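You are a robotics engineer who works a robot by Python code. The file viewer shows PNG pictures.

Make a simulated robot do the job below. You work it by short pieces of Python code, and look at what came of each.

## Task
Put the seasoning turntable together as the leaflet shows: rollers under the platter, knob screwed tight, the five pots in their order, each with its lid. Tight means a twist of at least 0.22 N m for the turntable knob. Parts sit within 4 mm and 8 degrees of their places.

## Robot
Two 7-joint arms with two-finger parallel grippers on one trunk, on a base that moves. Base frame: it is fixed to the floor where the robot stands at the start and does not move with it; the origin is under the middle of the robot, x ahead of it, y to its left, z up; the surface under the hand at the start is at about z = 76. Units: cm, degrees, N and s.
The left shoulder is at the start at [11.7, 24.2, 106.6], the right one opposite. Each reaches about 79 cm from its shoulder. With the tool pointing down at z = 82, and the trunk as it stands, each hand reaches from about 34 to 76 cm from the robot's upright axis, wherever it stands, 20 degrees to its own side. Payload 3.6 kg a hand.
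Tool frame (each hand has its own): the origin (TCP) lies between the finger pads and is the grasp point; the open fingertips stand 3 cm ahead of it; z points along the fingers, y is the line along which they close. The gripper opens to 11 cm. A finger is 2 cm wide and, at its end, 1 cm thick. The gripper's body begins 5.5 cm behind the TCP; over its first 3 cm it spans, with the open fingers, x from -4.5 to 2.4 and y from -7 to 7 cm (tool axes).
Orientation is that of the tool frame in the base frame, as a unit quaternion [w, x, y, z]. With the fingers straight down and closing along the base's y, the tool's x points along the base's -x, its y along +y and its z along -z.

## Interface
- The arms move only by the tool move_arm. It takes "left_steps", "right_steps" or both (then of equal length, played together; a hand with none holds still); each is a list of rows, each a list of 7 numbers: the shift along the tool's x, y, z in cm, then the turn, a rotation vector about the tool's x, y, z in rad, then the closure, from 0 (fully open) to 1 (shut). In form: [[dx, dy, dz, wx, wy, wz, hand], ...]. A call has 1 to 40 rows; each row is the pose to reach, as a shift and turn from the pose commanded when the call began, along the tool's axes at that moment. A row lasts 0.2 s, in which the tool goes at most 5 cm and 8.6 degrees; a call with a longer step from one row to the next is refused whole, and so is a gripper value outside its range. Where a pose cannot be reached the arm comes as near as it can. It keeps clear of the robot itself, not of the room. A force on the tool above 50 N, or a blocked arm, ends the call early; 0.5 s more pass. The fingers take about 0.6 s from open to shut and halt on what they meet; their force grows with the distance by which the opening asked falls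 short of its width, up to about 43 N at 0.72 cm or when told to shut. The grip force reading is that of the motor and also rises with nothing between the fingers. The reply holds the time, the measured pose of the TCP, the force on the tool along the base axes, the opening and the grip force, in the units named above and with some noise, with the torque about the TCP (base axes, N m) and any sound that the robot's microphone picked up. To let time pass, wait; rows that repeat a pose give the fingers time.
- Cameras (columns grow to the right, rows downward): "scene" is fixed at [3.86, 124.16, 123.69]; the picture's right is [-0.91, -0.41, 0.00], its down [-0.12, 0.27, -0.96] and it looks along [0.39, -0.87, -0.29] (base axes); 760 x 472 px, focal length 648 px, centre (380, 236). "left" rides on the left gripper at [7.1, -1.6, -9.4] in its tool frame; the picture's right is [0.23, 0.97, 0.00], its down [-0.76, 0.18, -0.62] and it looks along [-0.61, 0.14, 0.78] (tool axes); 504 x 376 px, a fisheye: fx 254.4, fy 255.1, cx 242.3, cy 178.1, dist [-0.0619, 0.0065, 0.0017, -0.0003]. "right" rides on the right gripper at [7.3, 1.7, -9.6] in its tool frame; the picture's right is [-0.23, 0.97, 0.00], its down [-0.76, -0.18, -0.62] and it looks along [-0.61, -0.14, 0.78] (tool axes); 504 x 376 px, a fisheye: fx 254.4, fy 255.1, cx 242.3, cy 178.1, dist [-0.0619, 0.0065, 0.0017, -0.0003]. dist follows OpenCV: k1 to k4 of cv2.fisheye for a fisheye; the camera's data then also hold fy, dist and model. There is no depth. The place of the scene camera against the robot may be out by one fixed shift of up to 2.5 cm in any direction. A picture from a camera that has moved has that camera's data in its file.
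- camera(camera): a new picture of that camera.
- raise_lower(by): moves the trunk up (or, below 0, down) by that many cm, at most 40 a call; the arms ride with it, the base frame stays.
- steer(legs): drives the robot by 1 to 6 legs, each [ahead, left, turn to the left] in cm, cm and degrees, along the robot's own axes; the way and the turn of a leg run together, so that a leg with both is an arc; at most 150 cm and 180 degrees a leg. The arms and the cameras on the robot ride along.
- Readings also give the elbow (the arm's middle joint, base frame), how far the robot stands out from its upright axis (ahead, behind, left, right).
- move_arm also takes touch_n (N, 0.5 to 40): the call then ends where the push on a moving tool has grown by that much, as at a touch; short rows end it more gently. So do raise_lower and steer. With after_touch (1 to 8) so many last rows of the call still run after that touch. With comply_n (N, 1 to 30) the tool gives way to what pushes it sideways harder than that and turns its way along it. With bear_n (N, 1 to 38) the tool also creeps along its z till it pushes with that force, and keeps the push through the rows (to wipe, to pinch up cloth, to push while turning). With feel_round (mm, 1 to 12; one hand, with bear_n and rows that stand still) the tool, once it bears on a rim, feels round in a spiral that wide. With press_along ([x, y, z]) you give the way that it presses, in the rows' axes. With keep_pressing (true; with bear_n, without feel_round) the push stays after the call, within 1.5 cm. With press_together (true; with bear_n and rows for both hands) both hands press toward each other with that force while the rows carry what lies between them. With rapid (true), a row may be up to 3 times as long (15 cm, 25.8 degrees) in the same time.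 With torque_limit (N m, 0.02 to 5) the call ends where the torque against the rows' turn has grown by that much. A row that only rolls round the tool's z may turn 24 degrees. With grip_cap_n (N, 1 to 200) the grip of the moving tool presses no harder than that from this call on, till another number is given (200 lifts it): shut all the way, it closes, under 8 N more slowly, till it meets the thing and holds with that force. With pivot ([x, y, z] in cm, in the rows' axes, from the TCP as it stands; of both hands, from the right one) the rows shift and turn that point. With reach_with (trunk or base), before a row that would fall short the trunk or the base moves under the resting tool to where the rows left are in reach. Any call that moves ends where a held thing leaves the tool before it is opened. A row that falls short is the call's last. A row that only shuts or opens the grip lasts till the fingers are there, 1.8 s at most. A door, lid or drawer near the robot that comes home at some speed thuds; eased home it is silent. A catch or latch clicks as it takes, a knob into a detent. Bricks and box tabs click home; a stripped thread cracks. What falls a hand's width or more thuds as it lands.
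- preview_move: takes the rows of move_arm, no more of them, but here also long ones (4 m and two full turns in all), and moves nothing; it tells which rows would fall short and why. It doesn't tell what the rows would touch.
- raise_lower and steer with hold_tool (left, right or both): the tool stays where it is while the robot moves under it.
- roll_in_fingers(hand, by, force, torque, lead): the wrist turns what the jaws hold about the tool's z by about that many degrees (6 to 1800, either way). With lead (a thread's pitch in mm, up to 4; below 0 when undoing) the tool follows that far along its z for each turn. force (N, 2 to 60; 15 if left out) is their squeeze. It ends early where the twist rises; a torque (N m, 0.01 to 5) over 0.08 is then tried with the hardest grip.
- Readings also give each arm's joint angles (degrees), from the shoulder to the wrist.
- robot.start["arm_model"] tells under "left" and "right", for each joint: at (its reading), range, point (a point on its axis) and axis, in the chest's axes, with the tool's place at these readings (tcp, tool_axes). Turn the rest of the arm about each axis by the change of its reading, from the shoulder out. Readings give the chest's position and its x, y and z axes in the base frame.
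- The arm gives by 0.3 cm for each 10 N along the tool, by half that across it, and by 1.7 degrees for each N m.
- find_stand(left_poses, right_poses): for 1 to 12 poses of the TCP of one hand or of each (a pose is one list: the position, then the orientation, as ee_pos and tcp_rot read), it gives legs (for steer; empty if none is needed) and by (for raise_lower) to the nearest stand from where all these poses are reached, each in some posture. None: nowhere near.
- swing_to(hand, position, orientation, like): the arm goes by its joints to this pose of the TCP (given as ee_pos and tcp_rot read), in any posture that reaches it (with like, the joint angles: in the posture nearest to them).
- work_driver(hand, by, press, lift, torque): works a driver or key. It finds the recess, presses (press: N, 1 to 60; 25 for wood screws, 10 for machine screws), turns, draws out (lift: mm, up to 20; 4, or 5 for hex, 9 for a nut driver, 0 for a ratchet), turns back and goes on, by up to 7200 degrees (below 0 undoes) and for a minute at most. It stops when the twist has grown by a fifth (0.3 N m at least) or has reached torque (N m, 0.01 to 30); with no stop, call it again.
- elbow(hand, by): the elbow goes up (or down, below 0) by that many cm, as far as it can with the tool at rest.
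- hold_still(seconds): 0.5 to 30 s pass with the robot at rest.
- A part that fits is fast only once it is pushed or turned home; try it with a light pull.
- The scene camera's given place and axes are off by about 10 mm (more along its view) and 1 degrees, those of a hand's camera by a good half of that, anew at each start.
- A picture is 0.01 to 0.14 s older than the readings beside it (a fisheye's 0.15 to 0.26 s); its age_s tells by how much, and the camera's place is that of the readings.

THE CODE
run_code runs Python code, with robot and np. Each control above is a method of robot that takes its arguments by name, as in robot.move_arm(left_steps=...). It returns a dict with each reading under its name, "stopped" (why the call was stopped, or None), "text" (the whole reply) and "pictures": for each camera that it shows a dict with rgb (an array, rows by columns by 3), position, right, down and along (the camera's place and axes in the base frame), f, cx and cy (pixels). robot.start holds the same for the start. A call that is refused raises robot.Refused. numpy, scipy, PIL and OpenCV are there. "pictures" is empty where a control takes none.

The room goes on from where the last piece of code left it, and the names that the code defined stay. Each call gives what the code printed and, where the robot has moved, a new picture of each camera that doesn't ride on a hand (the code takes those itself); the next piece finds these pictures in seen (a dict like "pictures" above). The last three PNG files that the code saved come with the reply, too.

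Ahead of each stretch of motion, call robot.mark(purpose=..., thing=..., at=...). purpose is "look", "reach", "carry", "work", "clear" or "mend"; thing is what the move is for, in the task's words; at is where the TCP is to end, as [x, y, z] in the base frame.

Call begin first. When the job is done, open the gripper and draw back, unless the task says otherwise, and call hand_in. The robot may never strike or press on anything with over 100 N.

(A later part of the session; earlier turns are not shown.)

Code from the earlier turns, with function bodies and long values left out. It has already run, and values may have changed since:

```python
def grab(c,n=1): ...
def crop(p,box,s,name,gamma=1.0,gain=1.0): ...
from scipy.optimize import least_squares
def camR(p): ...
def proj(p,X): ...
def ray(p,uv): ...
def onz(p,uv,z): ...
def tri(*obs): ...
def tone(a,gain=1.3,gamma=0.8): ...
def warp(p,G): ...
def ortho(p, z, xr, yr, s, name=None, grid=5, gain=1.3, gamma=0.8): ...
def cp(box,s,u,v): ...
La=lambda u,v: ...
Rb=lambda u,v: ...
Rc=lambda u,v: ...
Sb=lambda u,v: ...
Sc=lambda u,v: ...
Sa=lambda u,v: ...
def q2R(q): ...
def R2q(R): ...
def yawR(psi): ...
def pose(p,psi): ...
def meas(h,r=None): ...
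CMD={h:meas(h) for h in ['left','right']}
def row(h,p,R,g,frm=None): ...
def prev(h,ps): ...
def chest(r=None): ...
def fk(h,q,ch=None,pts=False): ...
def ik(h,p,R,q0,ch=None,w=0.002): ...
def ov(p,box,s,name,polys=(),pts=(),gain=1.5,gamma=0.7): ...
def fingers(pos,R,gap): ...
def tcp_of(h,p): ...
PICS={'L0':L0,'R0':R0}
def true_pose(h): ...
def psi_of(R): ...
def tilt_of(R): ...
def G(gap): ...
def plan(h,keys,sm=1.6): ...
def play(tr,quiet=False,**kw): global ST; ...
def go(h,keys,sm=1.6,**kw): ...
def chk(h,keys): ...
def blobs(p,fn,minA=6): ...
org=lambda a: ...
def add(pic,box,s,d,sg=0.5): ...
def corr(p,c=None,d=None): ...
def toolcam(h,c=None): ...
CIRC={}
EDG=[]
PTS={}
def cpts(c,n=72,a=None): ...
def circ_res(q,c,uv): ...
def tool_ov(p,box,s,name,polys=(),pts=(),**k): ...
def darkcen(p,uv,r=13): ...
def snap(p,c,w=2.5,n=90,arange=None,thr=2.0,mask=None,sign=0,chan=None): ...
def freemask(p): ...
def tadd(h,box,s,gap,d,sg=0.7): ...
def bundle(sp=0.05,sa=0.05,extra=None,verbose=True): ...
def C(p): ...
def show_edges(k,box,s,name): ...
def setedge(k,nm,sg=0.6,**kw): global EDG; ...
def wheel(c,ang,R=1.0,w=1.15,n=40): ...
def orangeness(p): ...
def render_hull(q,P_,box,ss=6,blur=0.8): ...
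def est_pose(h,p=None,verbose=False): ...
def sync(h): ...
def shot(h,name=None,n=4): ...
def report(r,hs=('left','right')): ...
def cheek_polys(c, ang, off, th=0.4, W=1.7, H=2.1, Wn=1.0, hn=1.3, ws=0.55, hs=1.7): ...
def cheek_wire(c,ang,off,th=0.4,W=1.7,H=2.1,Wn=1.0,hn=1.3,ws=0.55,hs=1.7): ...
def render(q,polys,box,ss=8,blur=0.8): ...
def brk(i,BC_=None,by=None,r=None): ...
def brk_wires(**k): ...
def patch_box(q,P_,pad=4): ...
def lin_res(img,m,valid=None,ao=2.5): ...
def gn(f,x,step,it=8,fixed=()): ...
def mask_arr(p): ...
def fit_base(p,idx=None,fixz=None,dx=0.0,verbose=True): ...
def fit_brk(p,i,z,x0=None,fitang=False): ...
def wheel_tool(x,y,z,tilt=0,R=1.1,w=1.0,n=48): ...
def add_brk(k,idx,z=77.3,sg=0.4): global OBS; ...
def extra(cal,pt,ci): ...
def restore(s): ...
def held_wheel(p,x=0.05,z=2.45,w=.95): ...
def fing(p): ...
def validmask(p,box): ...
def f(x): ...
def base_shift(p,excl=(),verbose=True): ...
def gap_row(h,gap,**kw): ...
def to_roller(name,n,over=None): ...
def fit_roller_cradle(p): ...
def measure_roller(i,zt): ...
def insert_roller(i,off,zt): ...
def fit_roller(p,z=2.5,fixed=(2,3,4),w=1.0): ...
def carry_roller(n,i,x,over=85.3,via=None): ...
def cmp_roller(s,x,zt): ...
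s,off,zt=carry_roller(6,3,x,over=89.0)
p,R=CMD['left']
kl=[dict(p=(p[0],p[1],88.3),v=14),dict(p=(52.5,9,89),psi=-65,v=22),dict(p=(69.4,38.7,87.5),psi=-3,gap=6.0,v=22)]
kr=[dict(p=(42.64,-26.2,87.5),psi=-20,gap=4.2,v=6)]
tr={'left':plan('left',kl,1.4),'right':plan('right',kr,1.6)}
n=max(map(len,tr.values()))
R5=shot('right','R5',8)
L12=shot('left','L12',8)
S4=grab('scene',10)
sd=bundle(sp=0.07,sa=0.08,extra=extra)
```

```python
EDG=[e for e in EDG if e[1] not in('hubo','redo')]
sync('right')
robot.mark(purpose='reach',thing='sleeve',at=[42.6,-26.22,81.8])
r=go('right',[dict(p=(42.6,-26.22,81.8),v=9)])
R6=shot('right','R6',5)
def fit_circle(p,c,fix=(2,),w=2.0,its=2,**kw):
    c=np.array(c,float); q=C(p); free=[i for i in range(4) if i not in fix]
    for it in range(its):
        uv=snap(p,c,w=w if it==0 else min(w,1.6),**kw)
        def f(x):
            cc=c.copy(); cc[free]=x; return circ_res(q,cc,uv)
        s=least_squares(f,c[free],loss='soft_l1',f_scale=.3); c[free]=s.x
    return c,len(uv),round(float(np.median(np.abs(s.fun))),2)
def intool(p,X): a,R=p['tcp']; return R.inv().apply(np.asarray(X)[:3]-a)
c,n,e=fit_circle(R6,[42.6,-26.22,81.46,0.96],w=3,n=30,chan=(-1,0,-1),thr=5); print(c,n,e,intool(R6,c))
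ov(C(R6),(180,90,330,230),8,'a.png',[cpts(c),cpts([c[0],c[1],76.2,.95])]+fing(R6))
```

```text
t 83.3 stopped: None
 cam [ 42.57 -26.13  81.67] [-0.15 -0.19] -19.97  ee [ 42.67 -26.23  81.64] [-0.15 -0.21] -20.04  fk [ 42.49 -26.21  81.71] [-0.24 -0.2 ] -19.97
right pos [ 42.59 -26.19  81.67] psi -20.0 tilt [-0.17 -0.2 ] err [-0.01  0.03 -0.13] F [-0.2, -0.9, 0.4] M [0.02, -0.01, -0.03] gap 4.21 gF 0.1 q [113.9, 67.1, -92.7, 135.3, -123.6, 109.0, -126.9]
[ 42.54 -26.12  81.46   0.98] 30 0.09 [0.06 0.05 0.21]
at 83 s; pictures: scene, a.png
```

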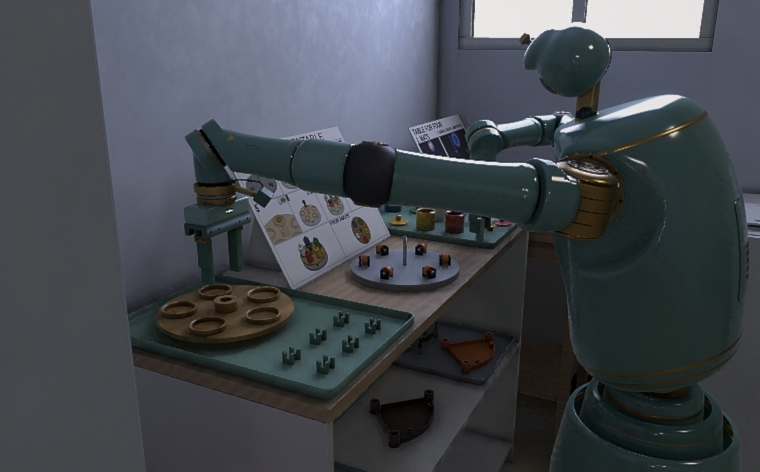

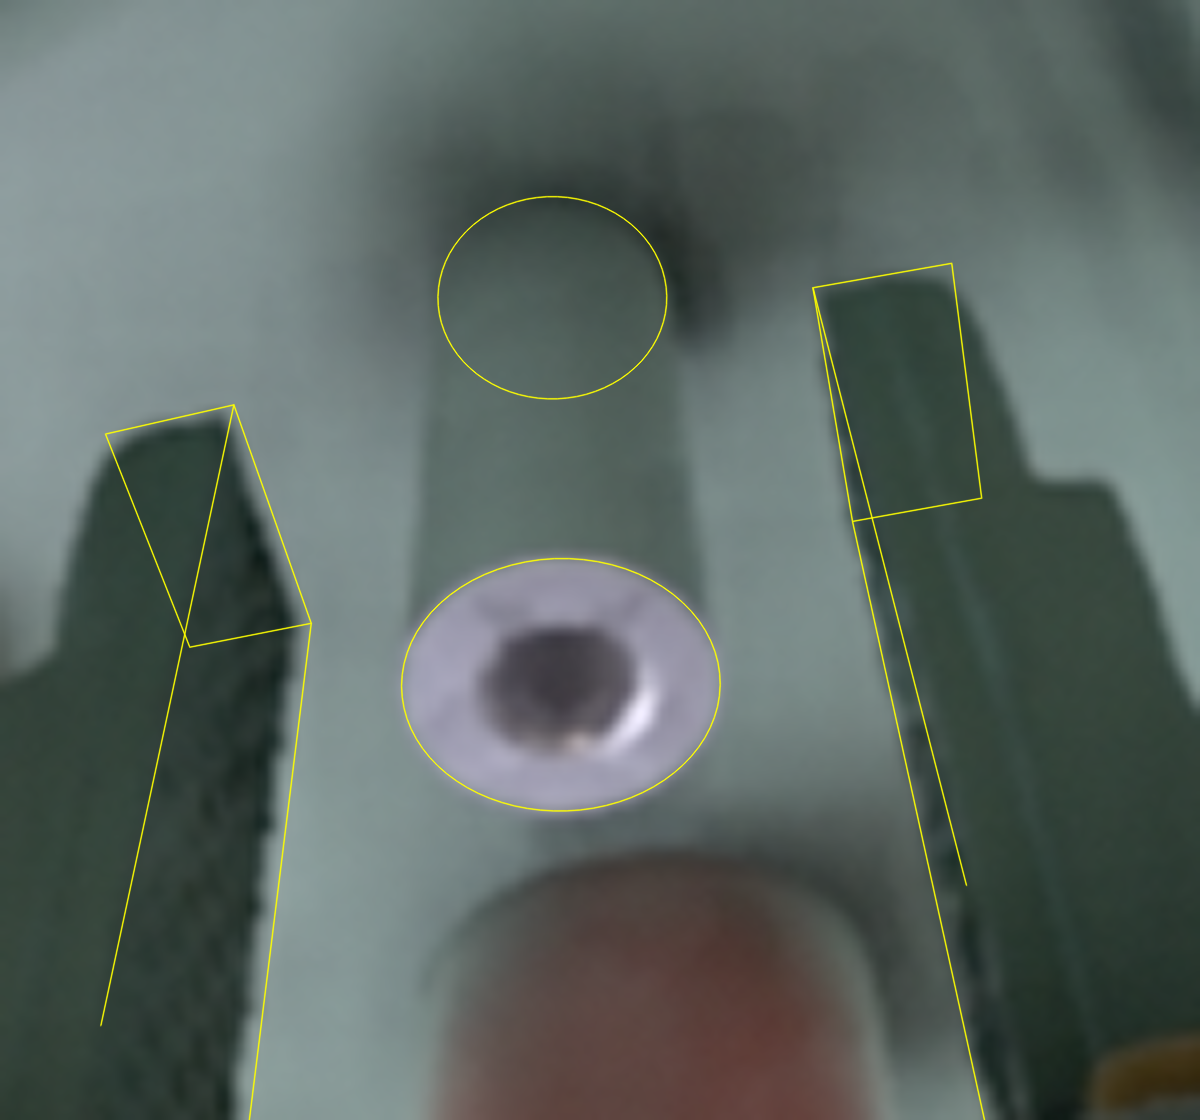

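```python
p,R=CMD['right']
r=play({'right':[(p,R,1.0)]},grip_cap_n=20)
R7=shot('right','R7',4)
c,n,e=fit_circle(R7,[42.56,-26.15,81.46,0.96],w=2,n=30,chan=(-1,0,-1),thr=5); print(c,n,e,intool(R7,c))
assert 1.6<r['right_finger_gap']<2.15
robot.mark(purpose='carry',thing='sleeve',at=[50.77,2.45,82.9])
r=go('right',[dict(p=p+[0,0,4.5],v=12),dict(p=(46,-14,91),v=20),dict(p=(50.77,2.45,91),v=20),dict(p=(50.77,2.45,90.2),v=5)],sm=1.6)
R8=shot('right','R8',8); S5=grab('scene',12); S5['h']='scene'; PICS['S5']=S5
a,R=R8['tcp']
def cyl(c,r,z0,z1): return [cpts([c[0],c[1],z0,r]),cpts([c[0],c[1],z1,r])]
def tcyl(p,x,y,z0,z1,r): a,R=p['tcp']; return [a+R.apply(P_) for P_ in cyl((x,y),r,z0,z1)]
ov(C(R8),(80,0,440,270),4,'a.png',[(w,(0,255,255)) for w in brk_wires()+cyl((50.78,2.44),.4,77.35,83.85)+[cpts(CIRC['base'])]]+tcyl(R8,.06,0,.2,5.5,.95))
ov(C(S5),(385,205,425,270),18,'b.png',[(w,(0,255,255)) for w in cyl((50.78,2.44),.4,77.35,83.85)]+tcyl(R8,.06,0,.2,5.5,.95))
crop(R8,(200,60,310,210),8,'c.png',0.7,1.5)
```

```text
t 84.8 stopped: None
 cam [ 42.69 -26.27  81.63] [0.06 0.04] -19.98  ee [ 42.66 -26.2   81.66] [ 0.11 -0.02] -19.92  fk [ 42.5  -26.19  81.71] [ 0.07 -0.05] -19.92
right pos [ 42.63 -26.22  81.66] psi -19.9 tilt [ 0.08 -0.01] err [ 0.03 -0.   -0.14] F [0.0, 1.5, 1.6] M [0.07, -0.02, 0.01] gap 1.97 gF 17.4 q [113.8, 67.3, -92.6, 135.5, -123.7, 108.7, -126.8]
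{'left_mean force': [-0.11, 0.12, 0.29], 'right_mean force': [0.44, 0.35, 0.65]}
[ 42.59 -26.24  81.46   1.  ] 28 0.19 [ 0.04 -0.03  0.2 ]
t 87.7 stopped: None
 cam [50.74  2.64 90.2 ] [-0.04 -0.1 ] -19.94  ee [50.93  2.52 90.19] [0. 0.] -19.92  fk [50.73  2.51 90.41] [0.14 0.  ] -19.95
right pos [50.81  2.56 90.25] psi -19.9 tilt [ 0.02 -0.04] err [0.04 0.11 0.05] F [0.4, -0.1, -1.0] M [-0.03, 0.01, 0.0] gap 1.97 gF 17.4 q [122.4, 8.2, -87.3, 91.7, -116.4, 115.2, -114.1]
at 88 s; pictures: scene, a.png, b.png, c.png
```

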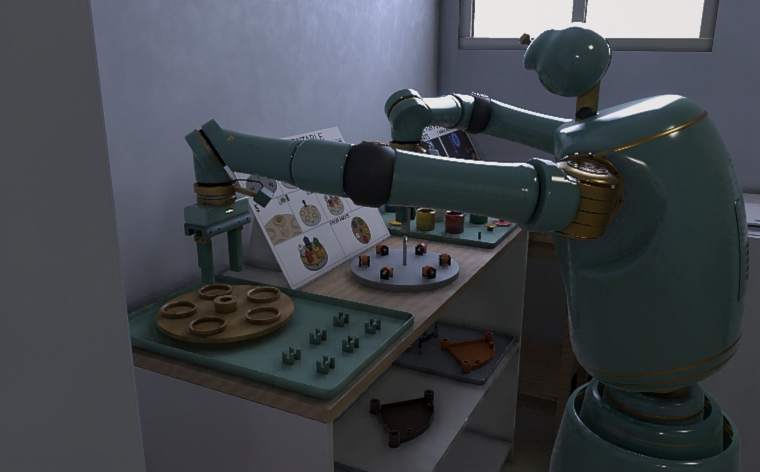

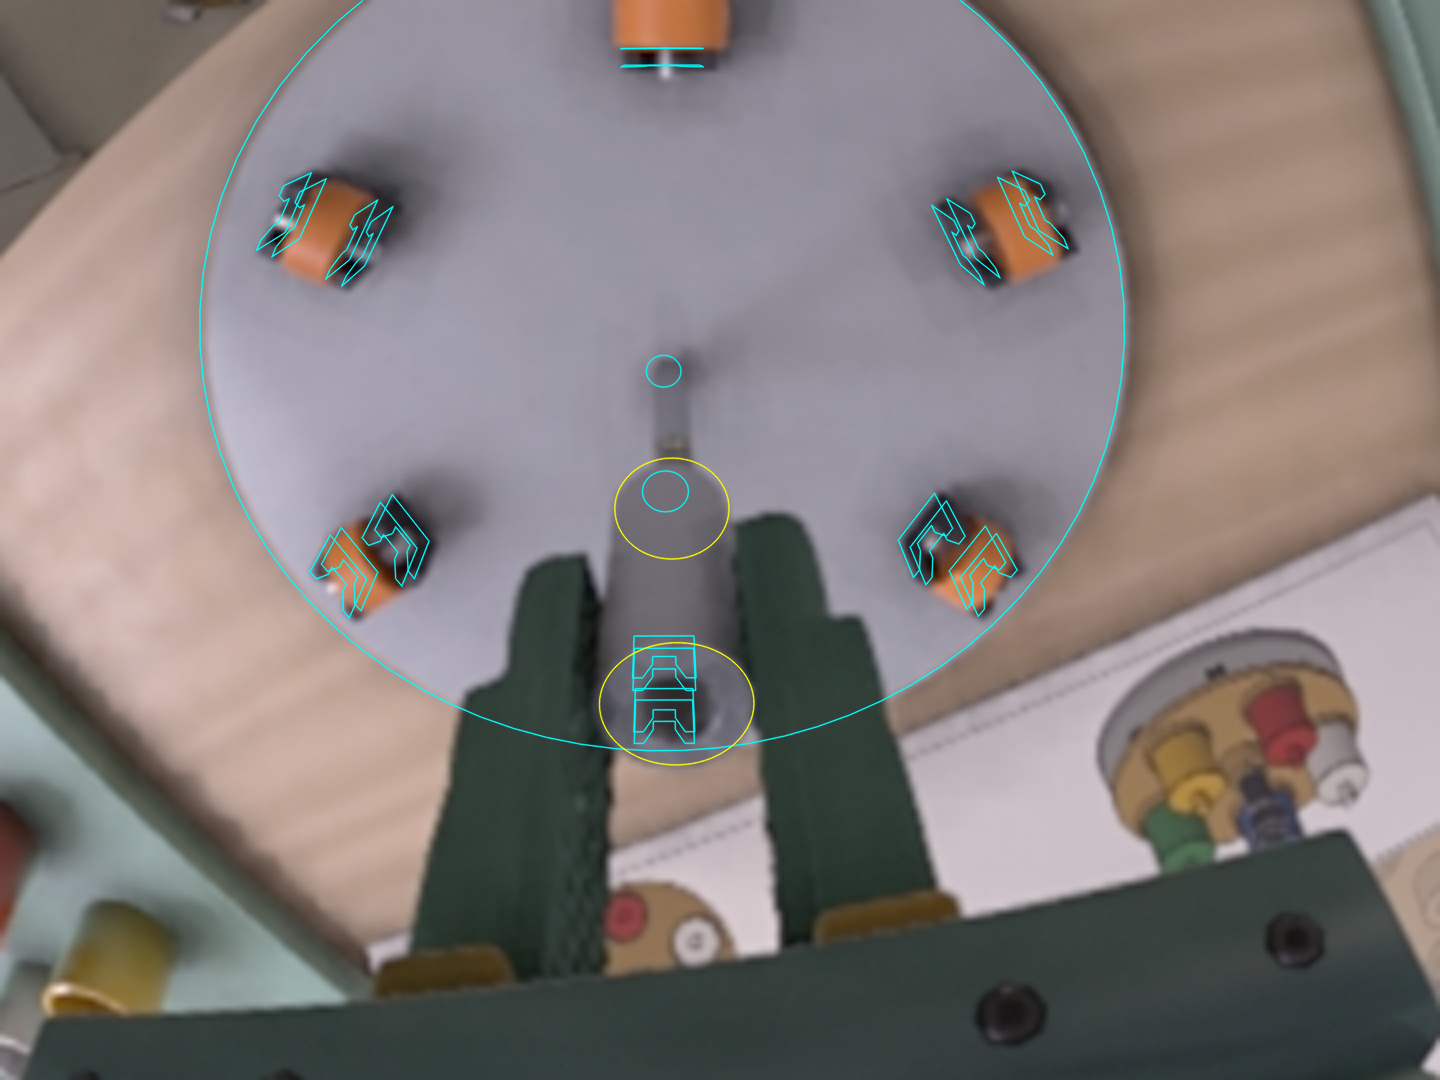

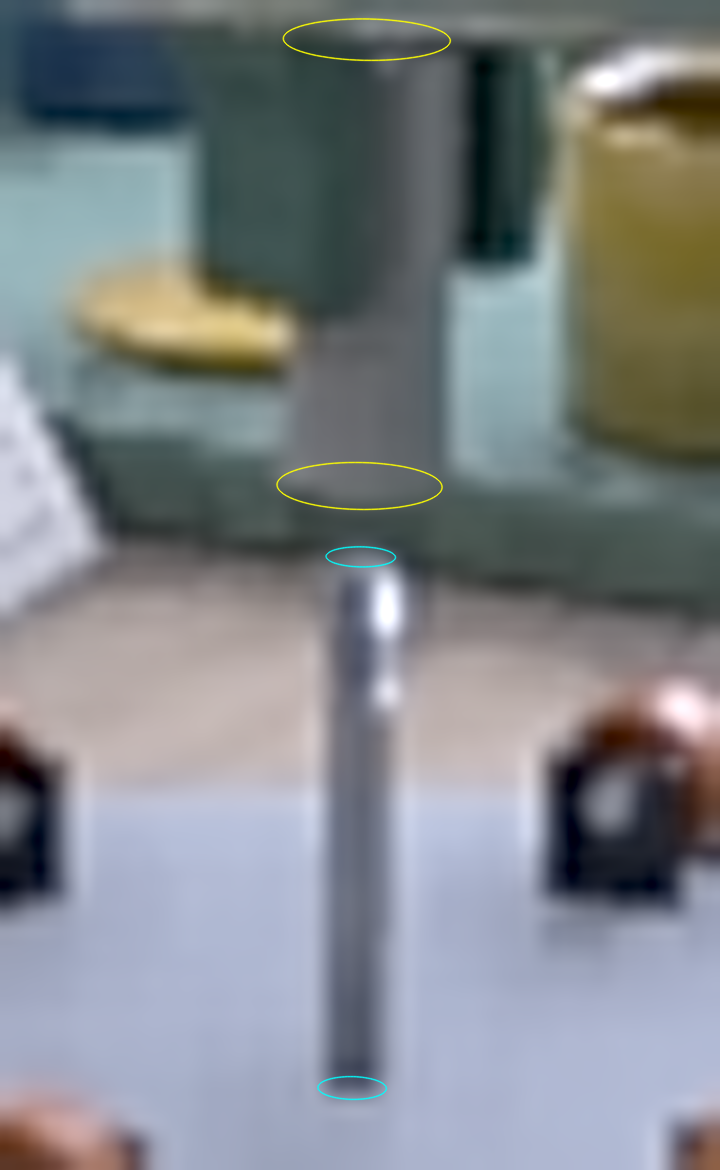

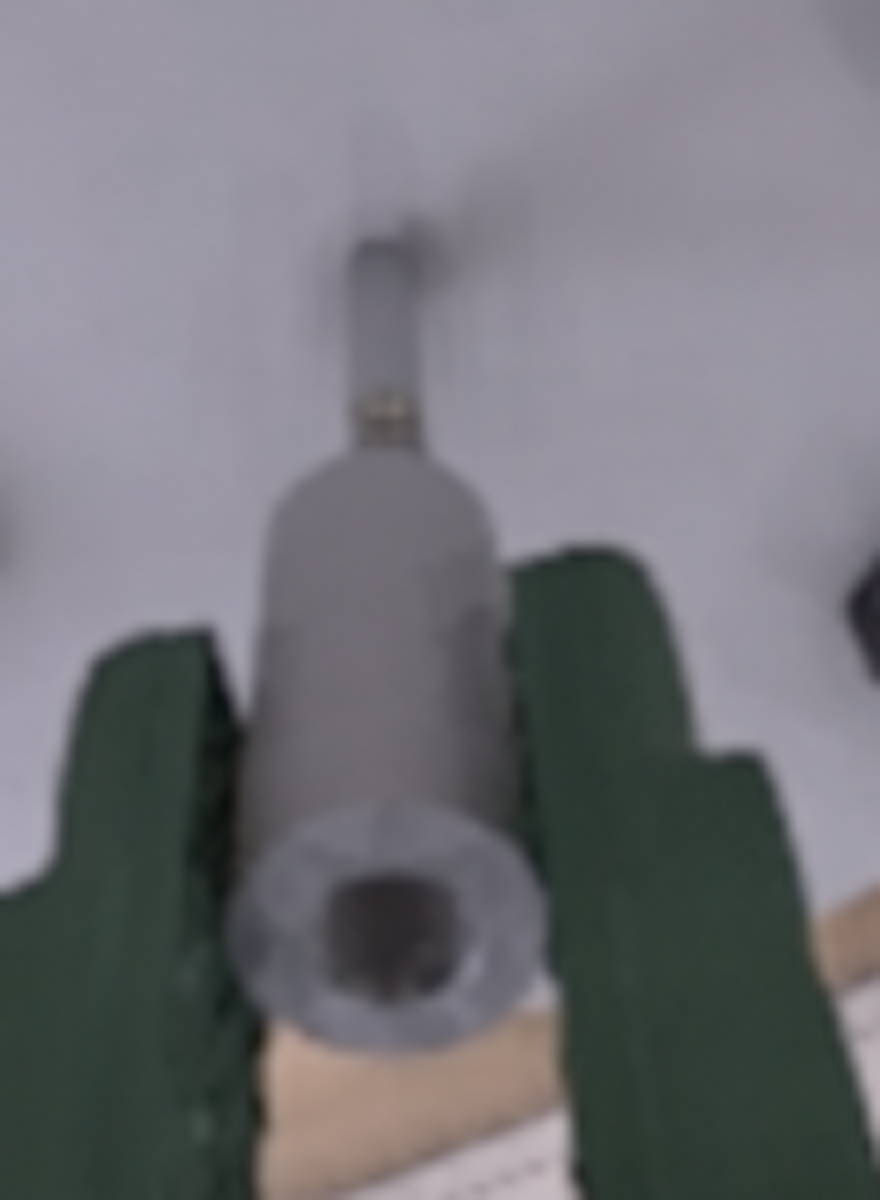

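```python
c,n,e=fit_circle(R8,CIRC['base'],fix=(3,),w=3,n=120,chan=(1,0,-1),thr=3,mask=freemask(R8)); print('base',c,n,e,intool(R8,c))
a,R=R8['tcp']
top=a+R.apply([.04,0,.2]); bot=a+R.apply([.04,0,5.5])
ct,n,e=fit_circle(R8,np.r_[top,1.0],fix=(2,3),w=2,n=24,thr=2); print('top',intool(R8,ct),n,e)
cb,n,e=fit_circle(R8,np.r_[bot,1.0],fix=(2,3),w=2,n=24,arange=(100,230),chan=(1,1,1),thr=2); print('bottom',intool(R8,cb),n,e)
ov(C(R8),(200,60,310,210),8,'a.png',[cpts(ct),cpts(cb)]+[(w,(0,255,255)) for w in cyl(c,.4,c[2],c[2]+6.5)])
```

```text
base [50.88  2.56 77.32 11.47] 69 0.13 [-0.06  0.03 12.93]
top [ 0.04 -0.03  0.2 ] 23 0.18
bottom [-0.09 -0.04  5.5 ] 20 0.19
at 88 s; pictures: a.png
```

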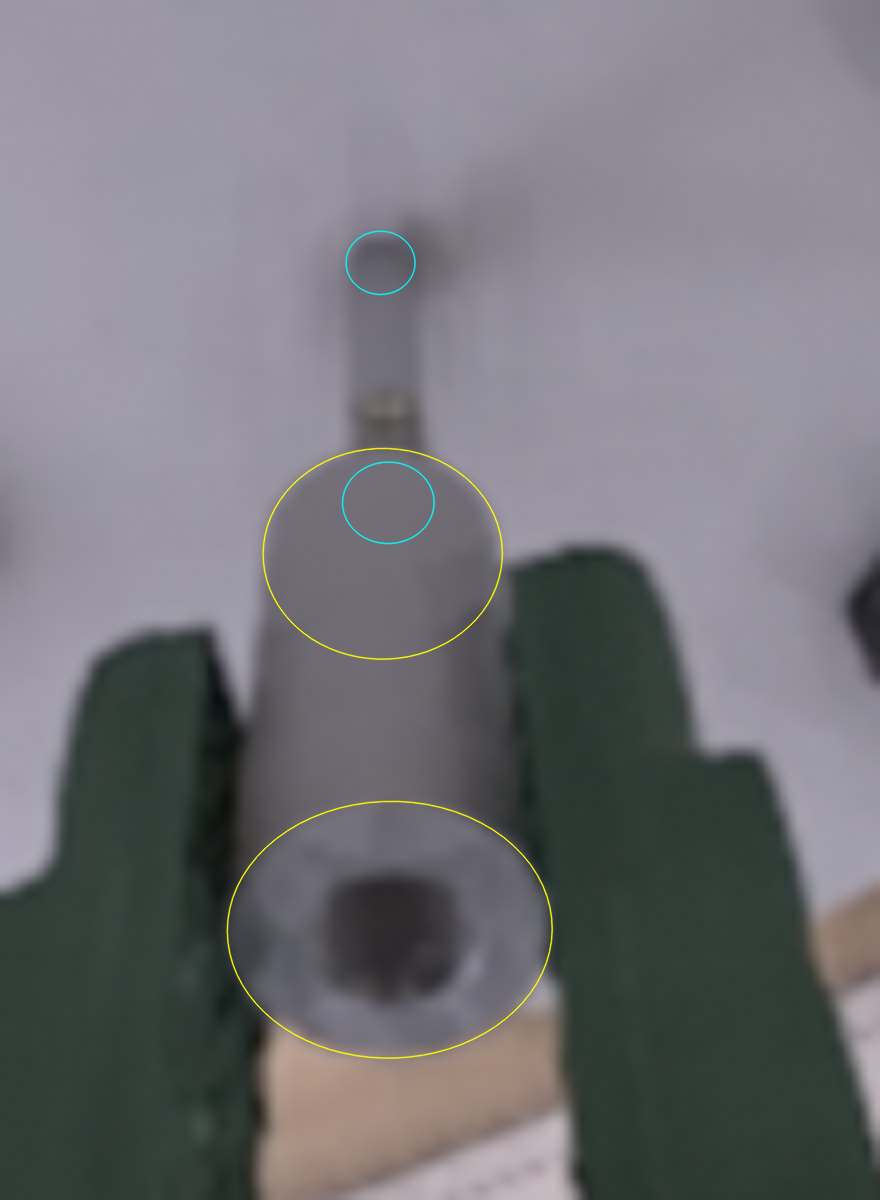

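```python
p,R=CMD['right']; p1=p+R.apply([-0.02,0.06,0])
r=go('right',[dict(p=(p1[0],p1[1],89.8),t=0.25),dict(p=(p1[0],p1[1],88.6),v=1.5),dict(p=(p1[0],p1[1],83.5),v=2.5),dict(p=(p1[0],p1[1],82.3),v=1.4)],sm=1.0,touch_n=5)
R9=shot('right','R9',4); S6=grab('scene',8); S6['h']='scene'
crop(R9,(180,60,330,210),7,'a.png',0.7,1.5); crop(S6,(375,205,435,285),12,'b.png',0.7,1.5)
```

```text
t 92.4 stopped: stopped in row 21 (right hand): the force on the tool changed by as much as was asked; the commanded pose now lies on the row's line, as far along as the tool got
 cam [50.89  2.5  82.93] [0.15 0.04] -20.06  ee [50.84  2.44 82.9 ] [0. 0.] -19.92  fk [50.89  2.56 83.03] [ 0.1  -0.05] -19.89
right pos [50.87  2.49 82.94] psi -20.0 tilt [0.08 0.  ] err [ 0.06 -0.01  0.64] F [0.5, -0.8, 0.2] M [0.03, -0.01, 0.0] gap 1.97 gF 17.5 q [113.4, 8.6, -90.4, 94.3, -122.3, 109.3, -109.6]
{'stopped in row 21 (right hand)': "the force on the tool changed by as much as was asked; the commanded pose now lies on the row's line, as far along as the tool got"}
at 92 s; pictures: scene, a.png, b.png
```

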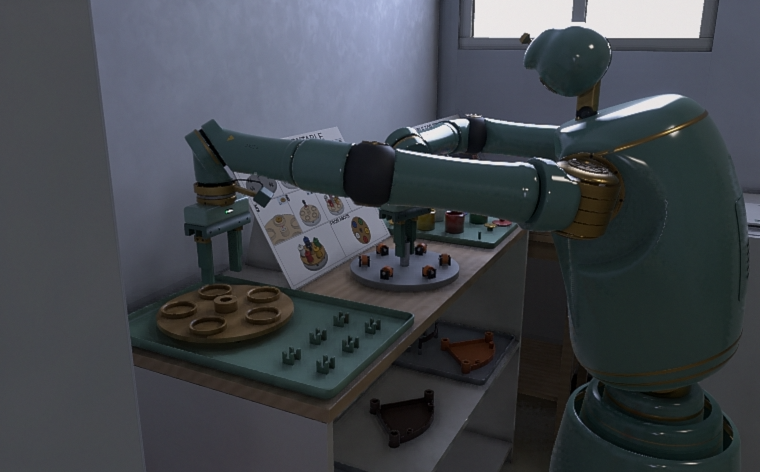

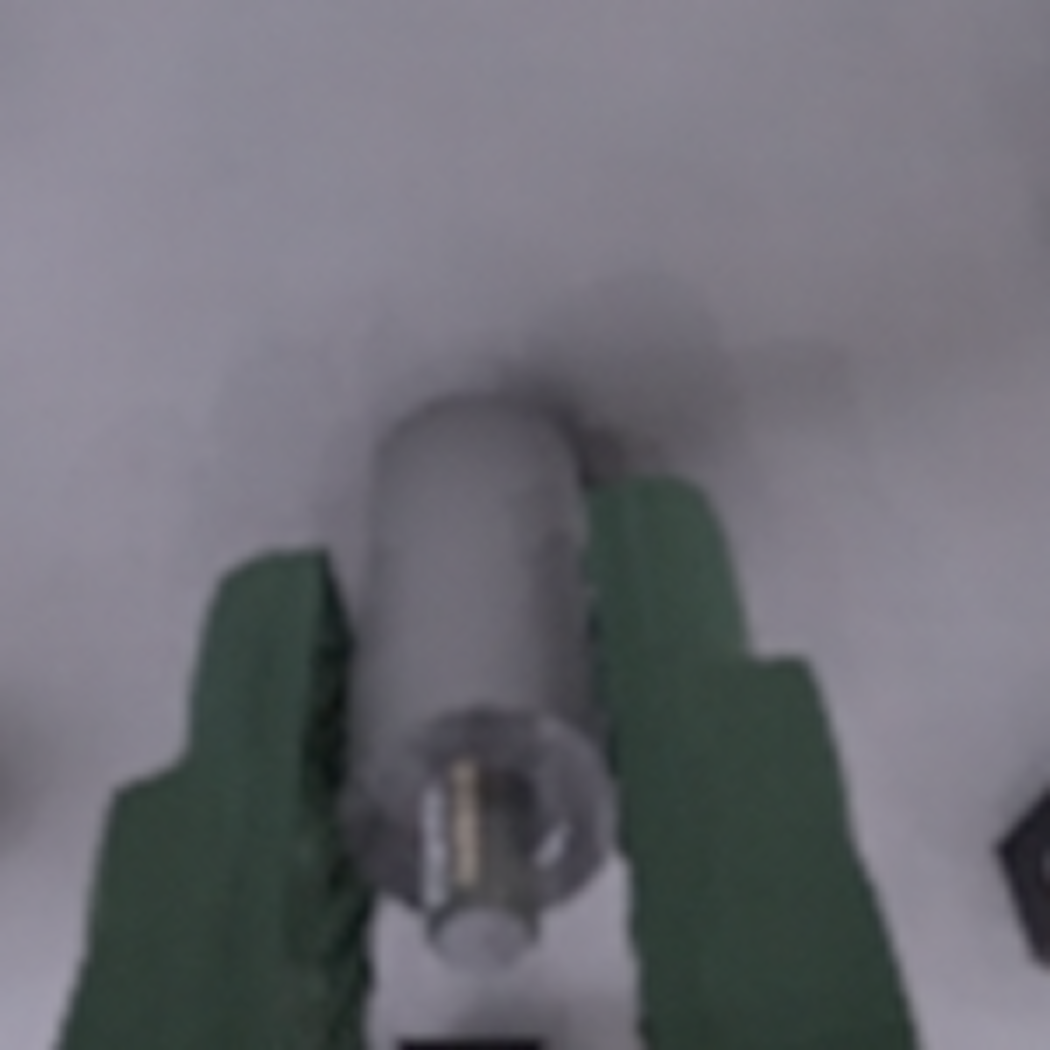

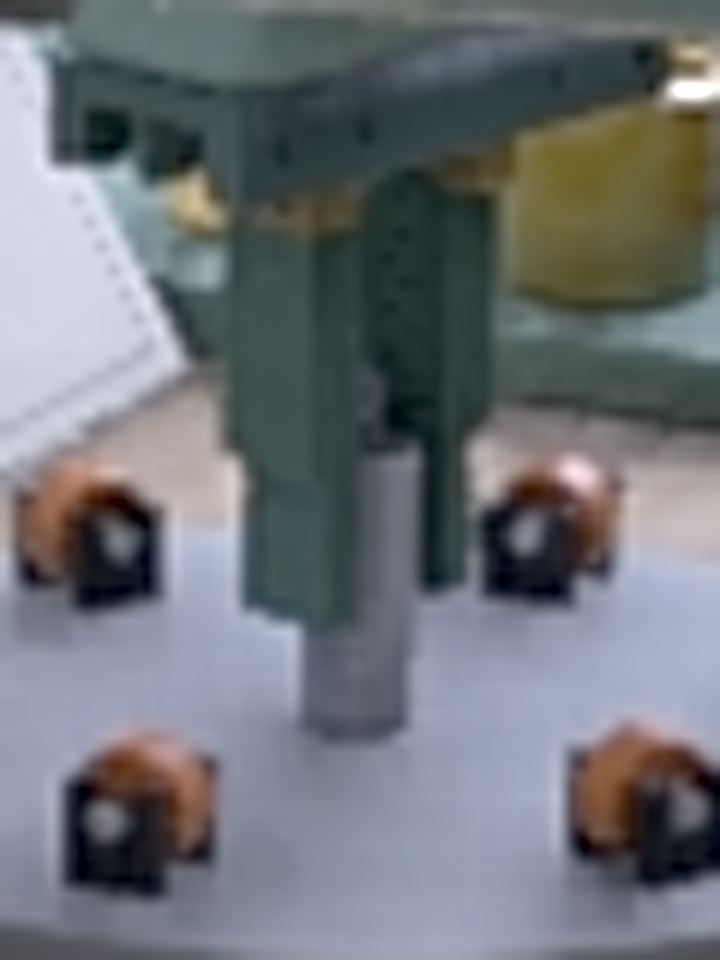

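```python
p,R=CMD['right']
robot.mark(purpose='clear',thing='sleeve',at=[p[0],p[1],88.8])
gap_row('right',4.5,quiet=True)
sync('left')
kr=[dict(p=(p[0],p[1],89.3),v=14),dict(p=(47,-14,89.3),psi=-42,v=22),dict(p=(42.2,-34.65,85.0),psi=-70,gap=4.6,v=22)]
kl=[dict(p=(69.36,38.67,84.5),psi=-3,gap=5.8,v=4),dict(p=(69.36,38.67,81.55),v=4)]
tr={'left':plan('left',kl,1.6),'right':plan('right',kr,1.4)}
n=max(map(len,tr.values())); print(n,robot.preview_move(**{h+'_steps':[row(h,*x) for x in v+[v[-1]]*(n-len(v))] for h,v in tr.items()})['text'])
robot.mark(purpose='reach',thing='platter (left hand), washer (right hand)',at=[69.36,38.67,81.55])
r=play(tr)
R10=shot('right','R10',8); L13=shot('left','L13',8)
c,n,e=fit_circle(L13,[69.38,38.67,80.02,2.0],w=3,n=30,thr=2); print(c,n,e,intool(L13,c))
c2,n,e=fit_circle(L13,[69.38,38.67,80.02,1.04],w=3,n=30,chan=(1,0,0),thr=2); print(c2,n,e,intool(L13,c2))
crop(R10,(0,0,504,290),3,'a.png',0.8,1.3); ov(C(L13),(130,60,340,240),6,'b.png',[cpts(c),cpts(c2)]+fing(L13))
S7=grab('scene',12); S7['h']='scene'; PICS['S7']=S7; crop(S7,(340,175,540,300),7,'c.png',0.8,1.3)
```

```text
13 every row is in reach
t 96.5 stopped: None
 cam [69.28 38.83 81.44] [0.16 0.27] -3.17  ee [69.22 38.81 81.43] [-0.11  0.12] -3.09  fk [69.21 38.86 81.52] [0.07 0.31] -3.03
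left pos [69.24 38.83 81.46] psi -3.1 tilt [0.04 0.22] err [-0.12  0.16 -0.09] F [-0.6, 0.0, 0.0] M [0.02, 0.01, 0.02] gap 5.89 gF 0.0 q [116.0, 39.0, -102.2, 51.1, 131.1, -103.9, 40.9]
 cam [ 42.33 -34.62  85.04] [-0.03 -0.06] -70.00  ee [ 42.18 -34.65  85.  ] [0. 0.] -70.05  fk [ 42.18 -34.6   85.04] [ 0.   -0.06] -69.95
right pos [ 42.24 -34.63  85.02] psi -70.0 tilt [-0.01 -0.04] err [0.04 0.02 0.02] F [-0.9, -0.3, -0.2] M [0.01, -0.01, 0.01] gap 4.56 gF 0.0 q [116.4, 82.1, -87.9, 131.9, -123.5, 117.4, -99.4]
[69.28 38.92 80.02  2.  ] 29 0.17 [-0.04  0.08  1.44]
[69.31 38.92 80.02  1.05] 30 0.1 [-0.06  0.09  1.44]
at 97 s; pictures: scene, a.png, b.png, c.png
```

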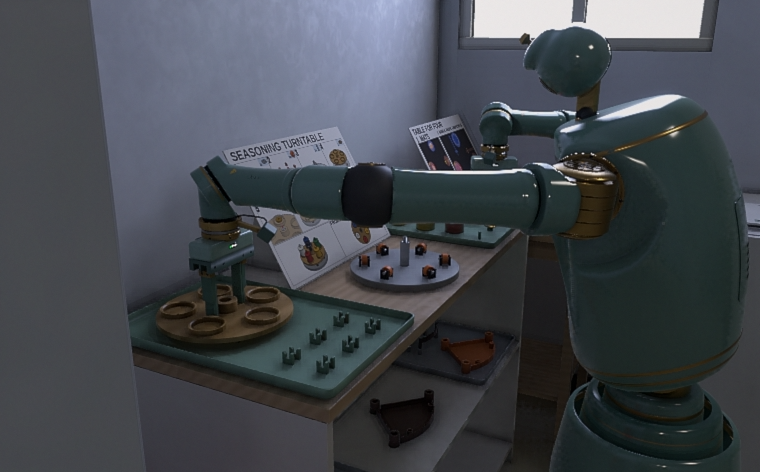

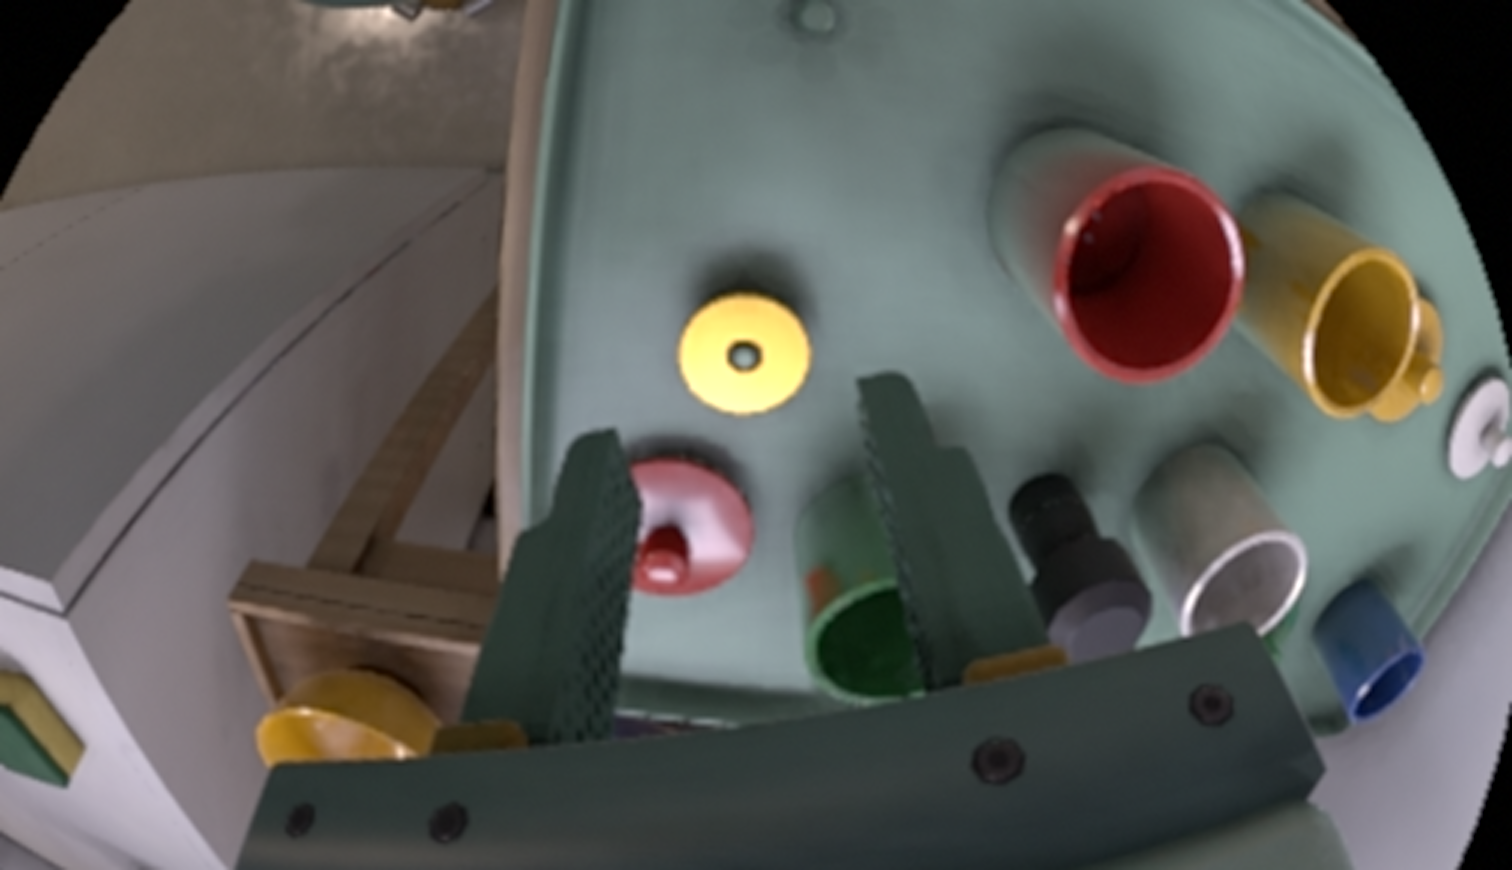

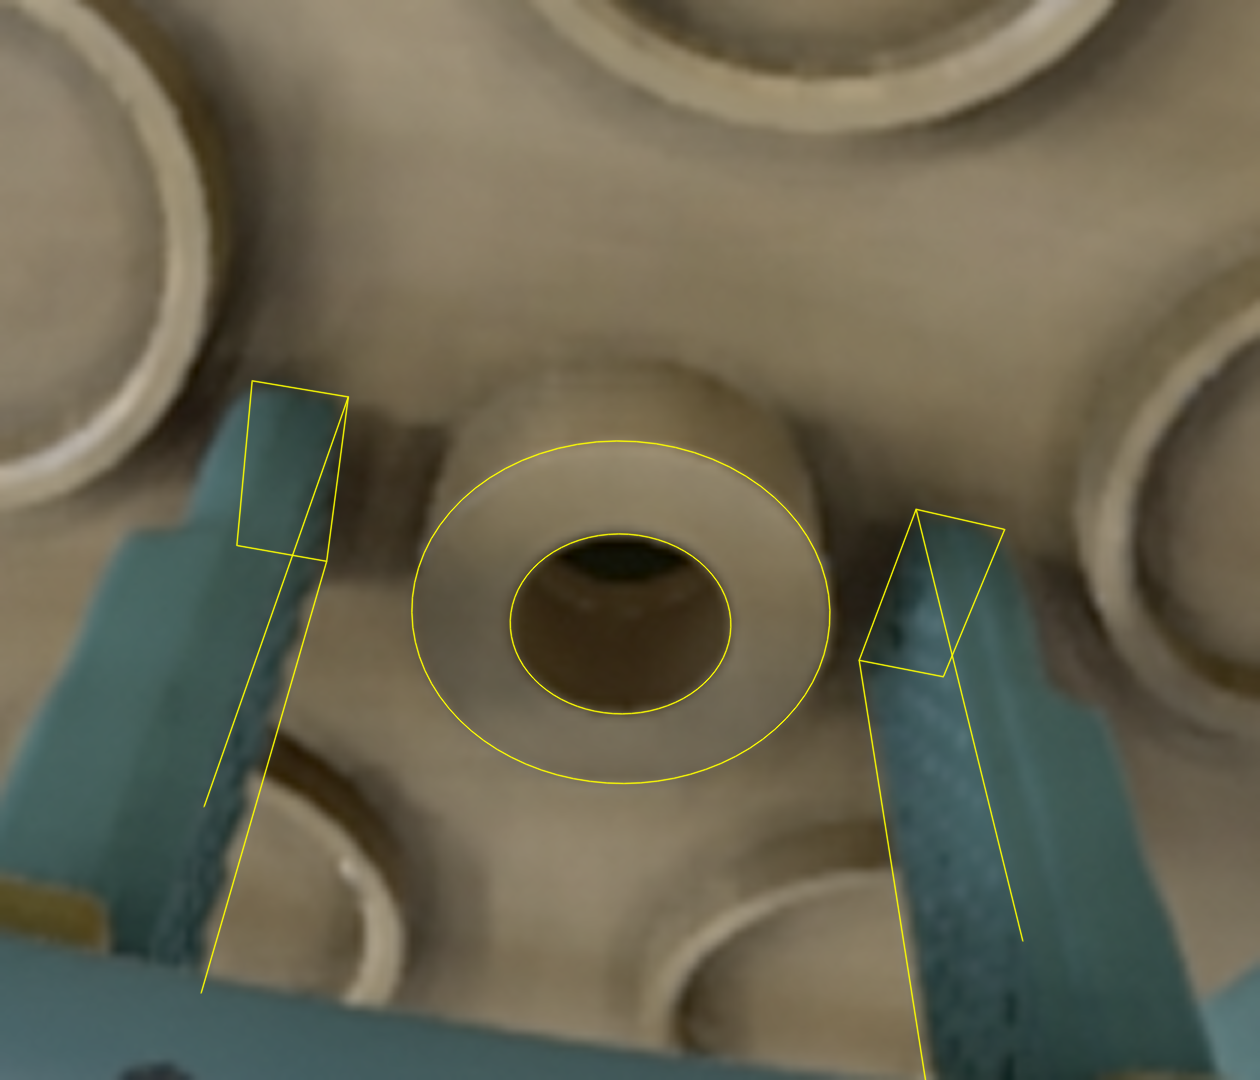

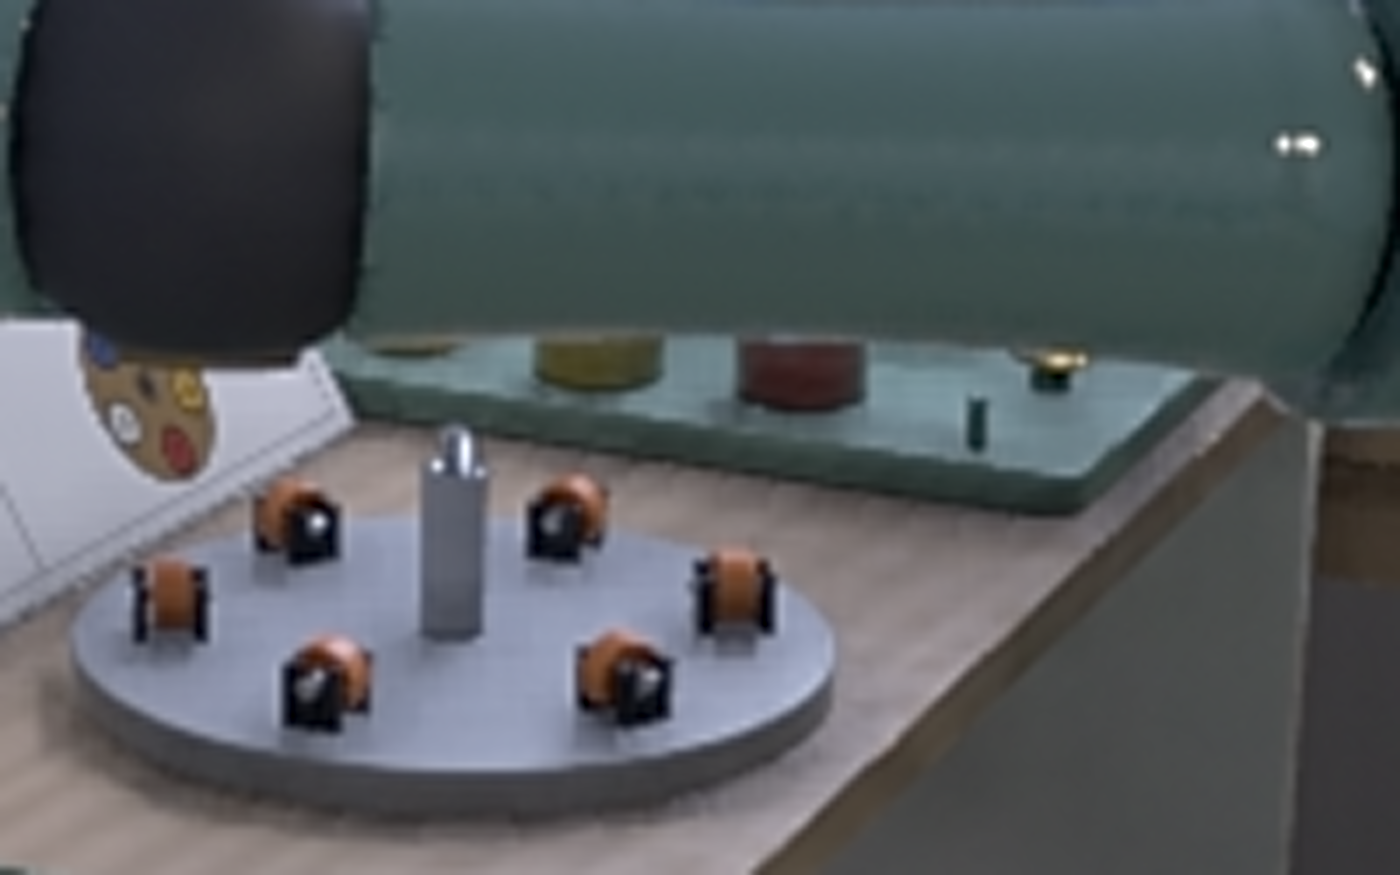

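```python
for p,uv in [(L12,cp((90,0),5,722,582)),(L13,cp((130,60),6,620,582))]:
    q=C(p); hc=CIRC['hubh'] if p is L12 else c2
    for z in (77.6,77.2,76.8,76.4):
        X=onz(q,np.array(uv),z); print(z,np.linalg.norm(X[:2]-hc[:2]).round(2),end=' | ')
    print()
p,R=CMD['left']
r=play({'left':[(p,R,1.0)]},grip_cap_n=200)
L14=shot('left','L14',4)
c3,n,e=fit_circle(L14,c2,w=2,n=30,chan=(1,0,0),thr=2); print(intool(L14,c3))
assert 3.5<r['left_finger_gap']<4.15
robot.mark(purpose='carry',thing='platter',at=[50.8,2.5,84.0])
k=[dict(p=p+[0,0,4],v=7),dict(p=(57,31,89.8),v=16),dict(p=(50.8,2.5,89.8),v=16)]
print(chk('left',k))
r=go('left',k,sm=2.2)
L15=shot('left','L15',6); S8=grab('scene',10); S8['h']='scene'; PICS['S8']=S8
crop(L15,(0,0,504,290),3,'a.png',0.8,1.3); crop(S8,(330,190,480,300),9,'b.png',0.7,1.5)
```

```text
77.6 1.06 | 77.2 1.25 | 76.8 1.43 | 76.4 1.61 | 
77.6 1.12 | 77.2 1.39 | 76.8 1.66 | 76.4 1.93 | 
t 97.5 stopped: None
 cam [69.39 38.71 81.4 ] [0.03 0.29] -3.10  ee [69.35 38.69 81.48] [-0.11  0.12] -3.09  fk [69.26 38.82 81.54] [-0.02  0.31] -3.13
left pos [69.35 38.73 81.46] psi -3.1 tilt [-0.04  0.23] err [-0.01  0.06 -0.09] F [-0.4, 1.8, 3.9] M [-0.29, 0.23, -0.09] gap 3.68 gF 42.5 q [115.9, 38.7, -102.1, 50.6, 131.2, -104.1, 40.7]
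{'left_mean force': [-0.11, 0.19, 0.95], 'right_mean force': [0.11, -0.17, 0.04]}
[-0.04 -0.01  1.44]
(19, 'every row is in reach')
t 101.8 stopped: None
 cam [50.8   2.56 89.81] [ 0.17 -0.02] -3.01  ee [50.71  2.53 89.75] [-0.12 -0.11] -3.09  fk [50.71  2.44 89.88] [0.1  0.01] -3.03
left pos [50.75  2.52 89.8 ] psi -3.0 tilt [ 0.04 -0.05] err [-0.05  0.02  0.  ] F [0.4, -0.8, -2.2] M [-0.04, 0.02, -0.01] gap 3.67 gF 43.2 q [135.2, 15.9, -104.0, 99.9, 141.6, -95.7, 104.9]
at 102 s; pictures: scene, a.png, b.png
```

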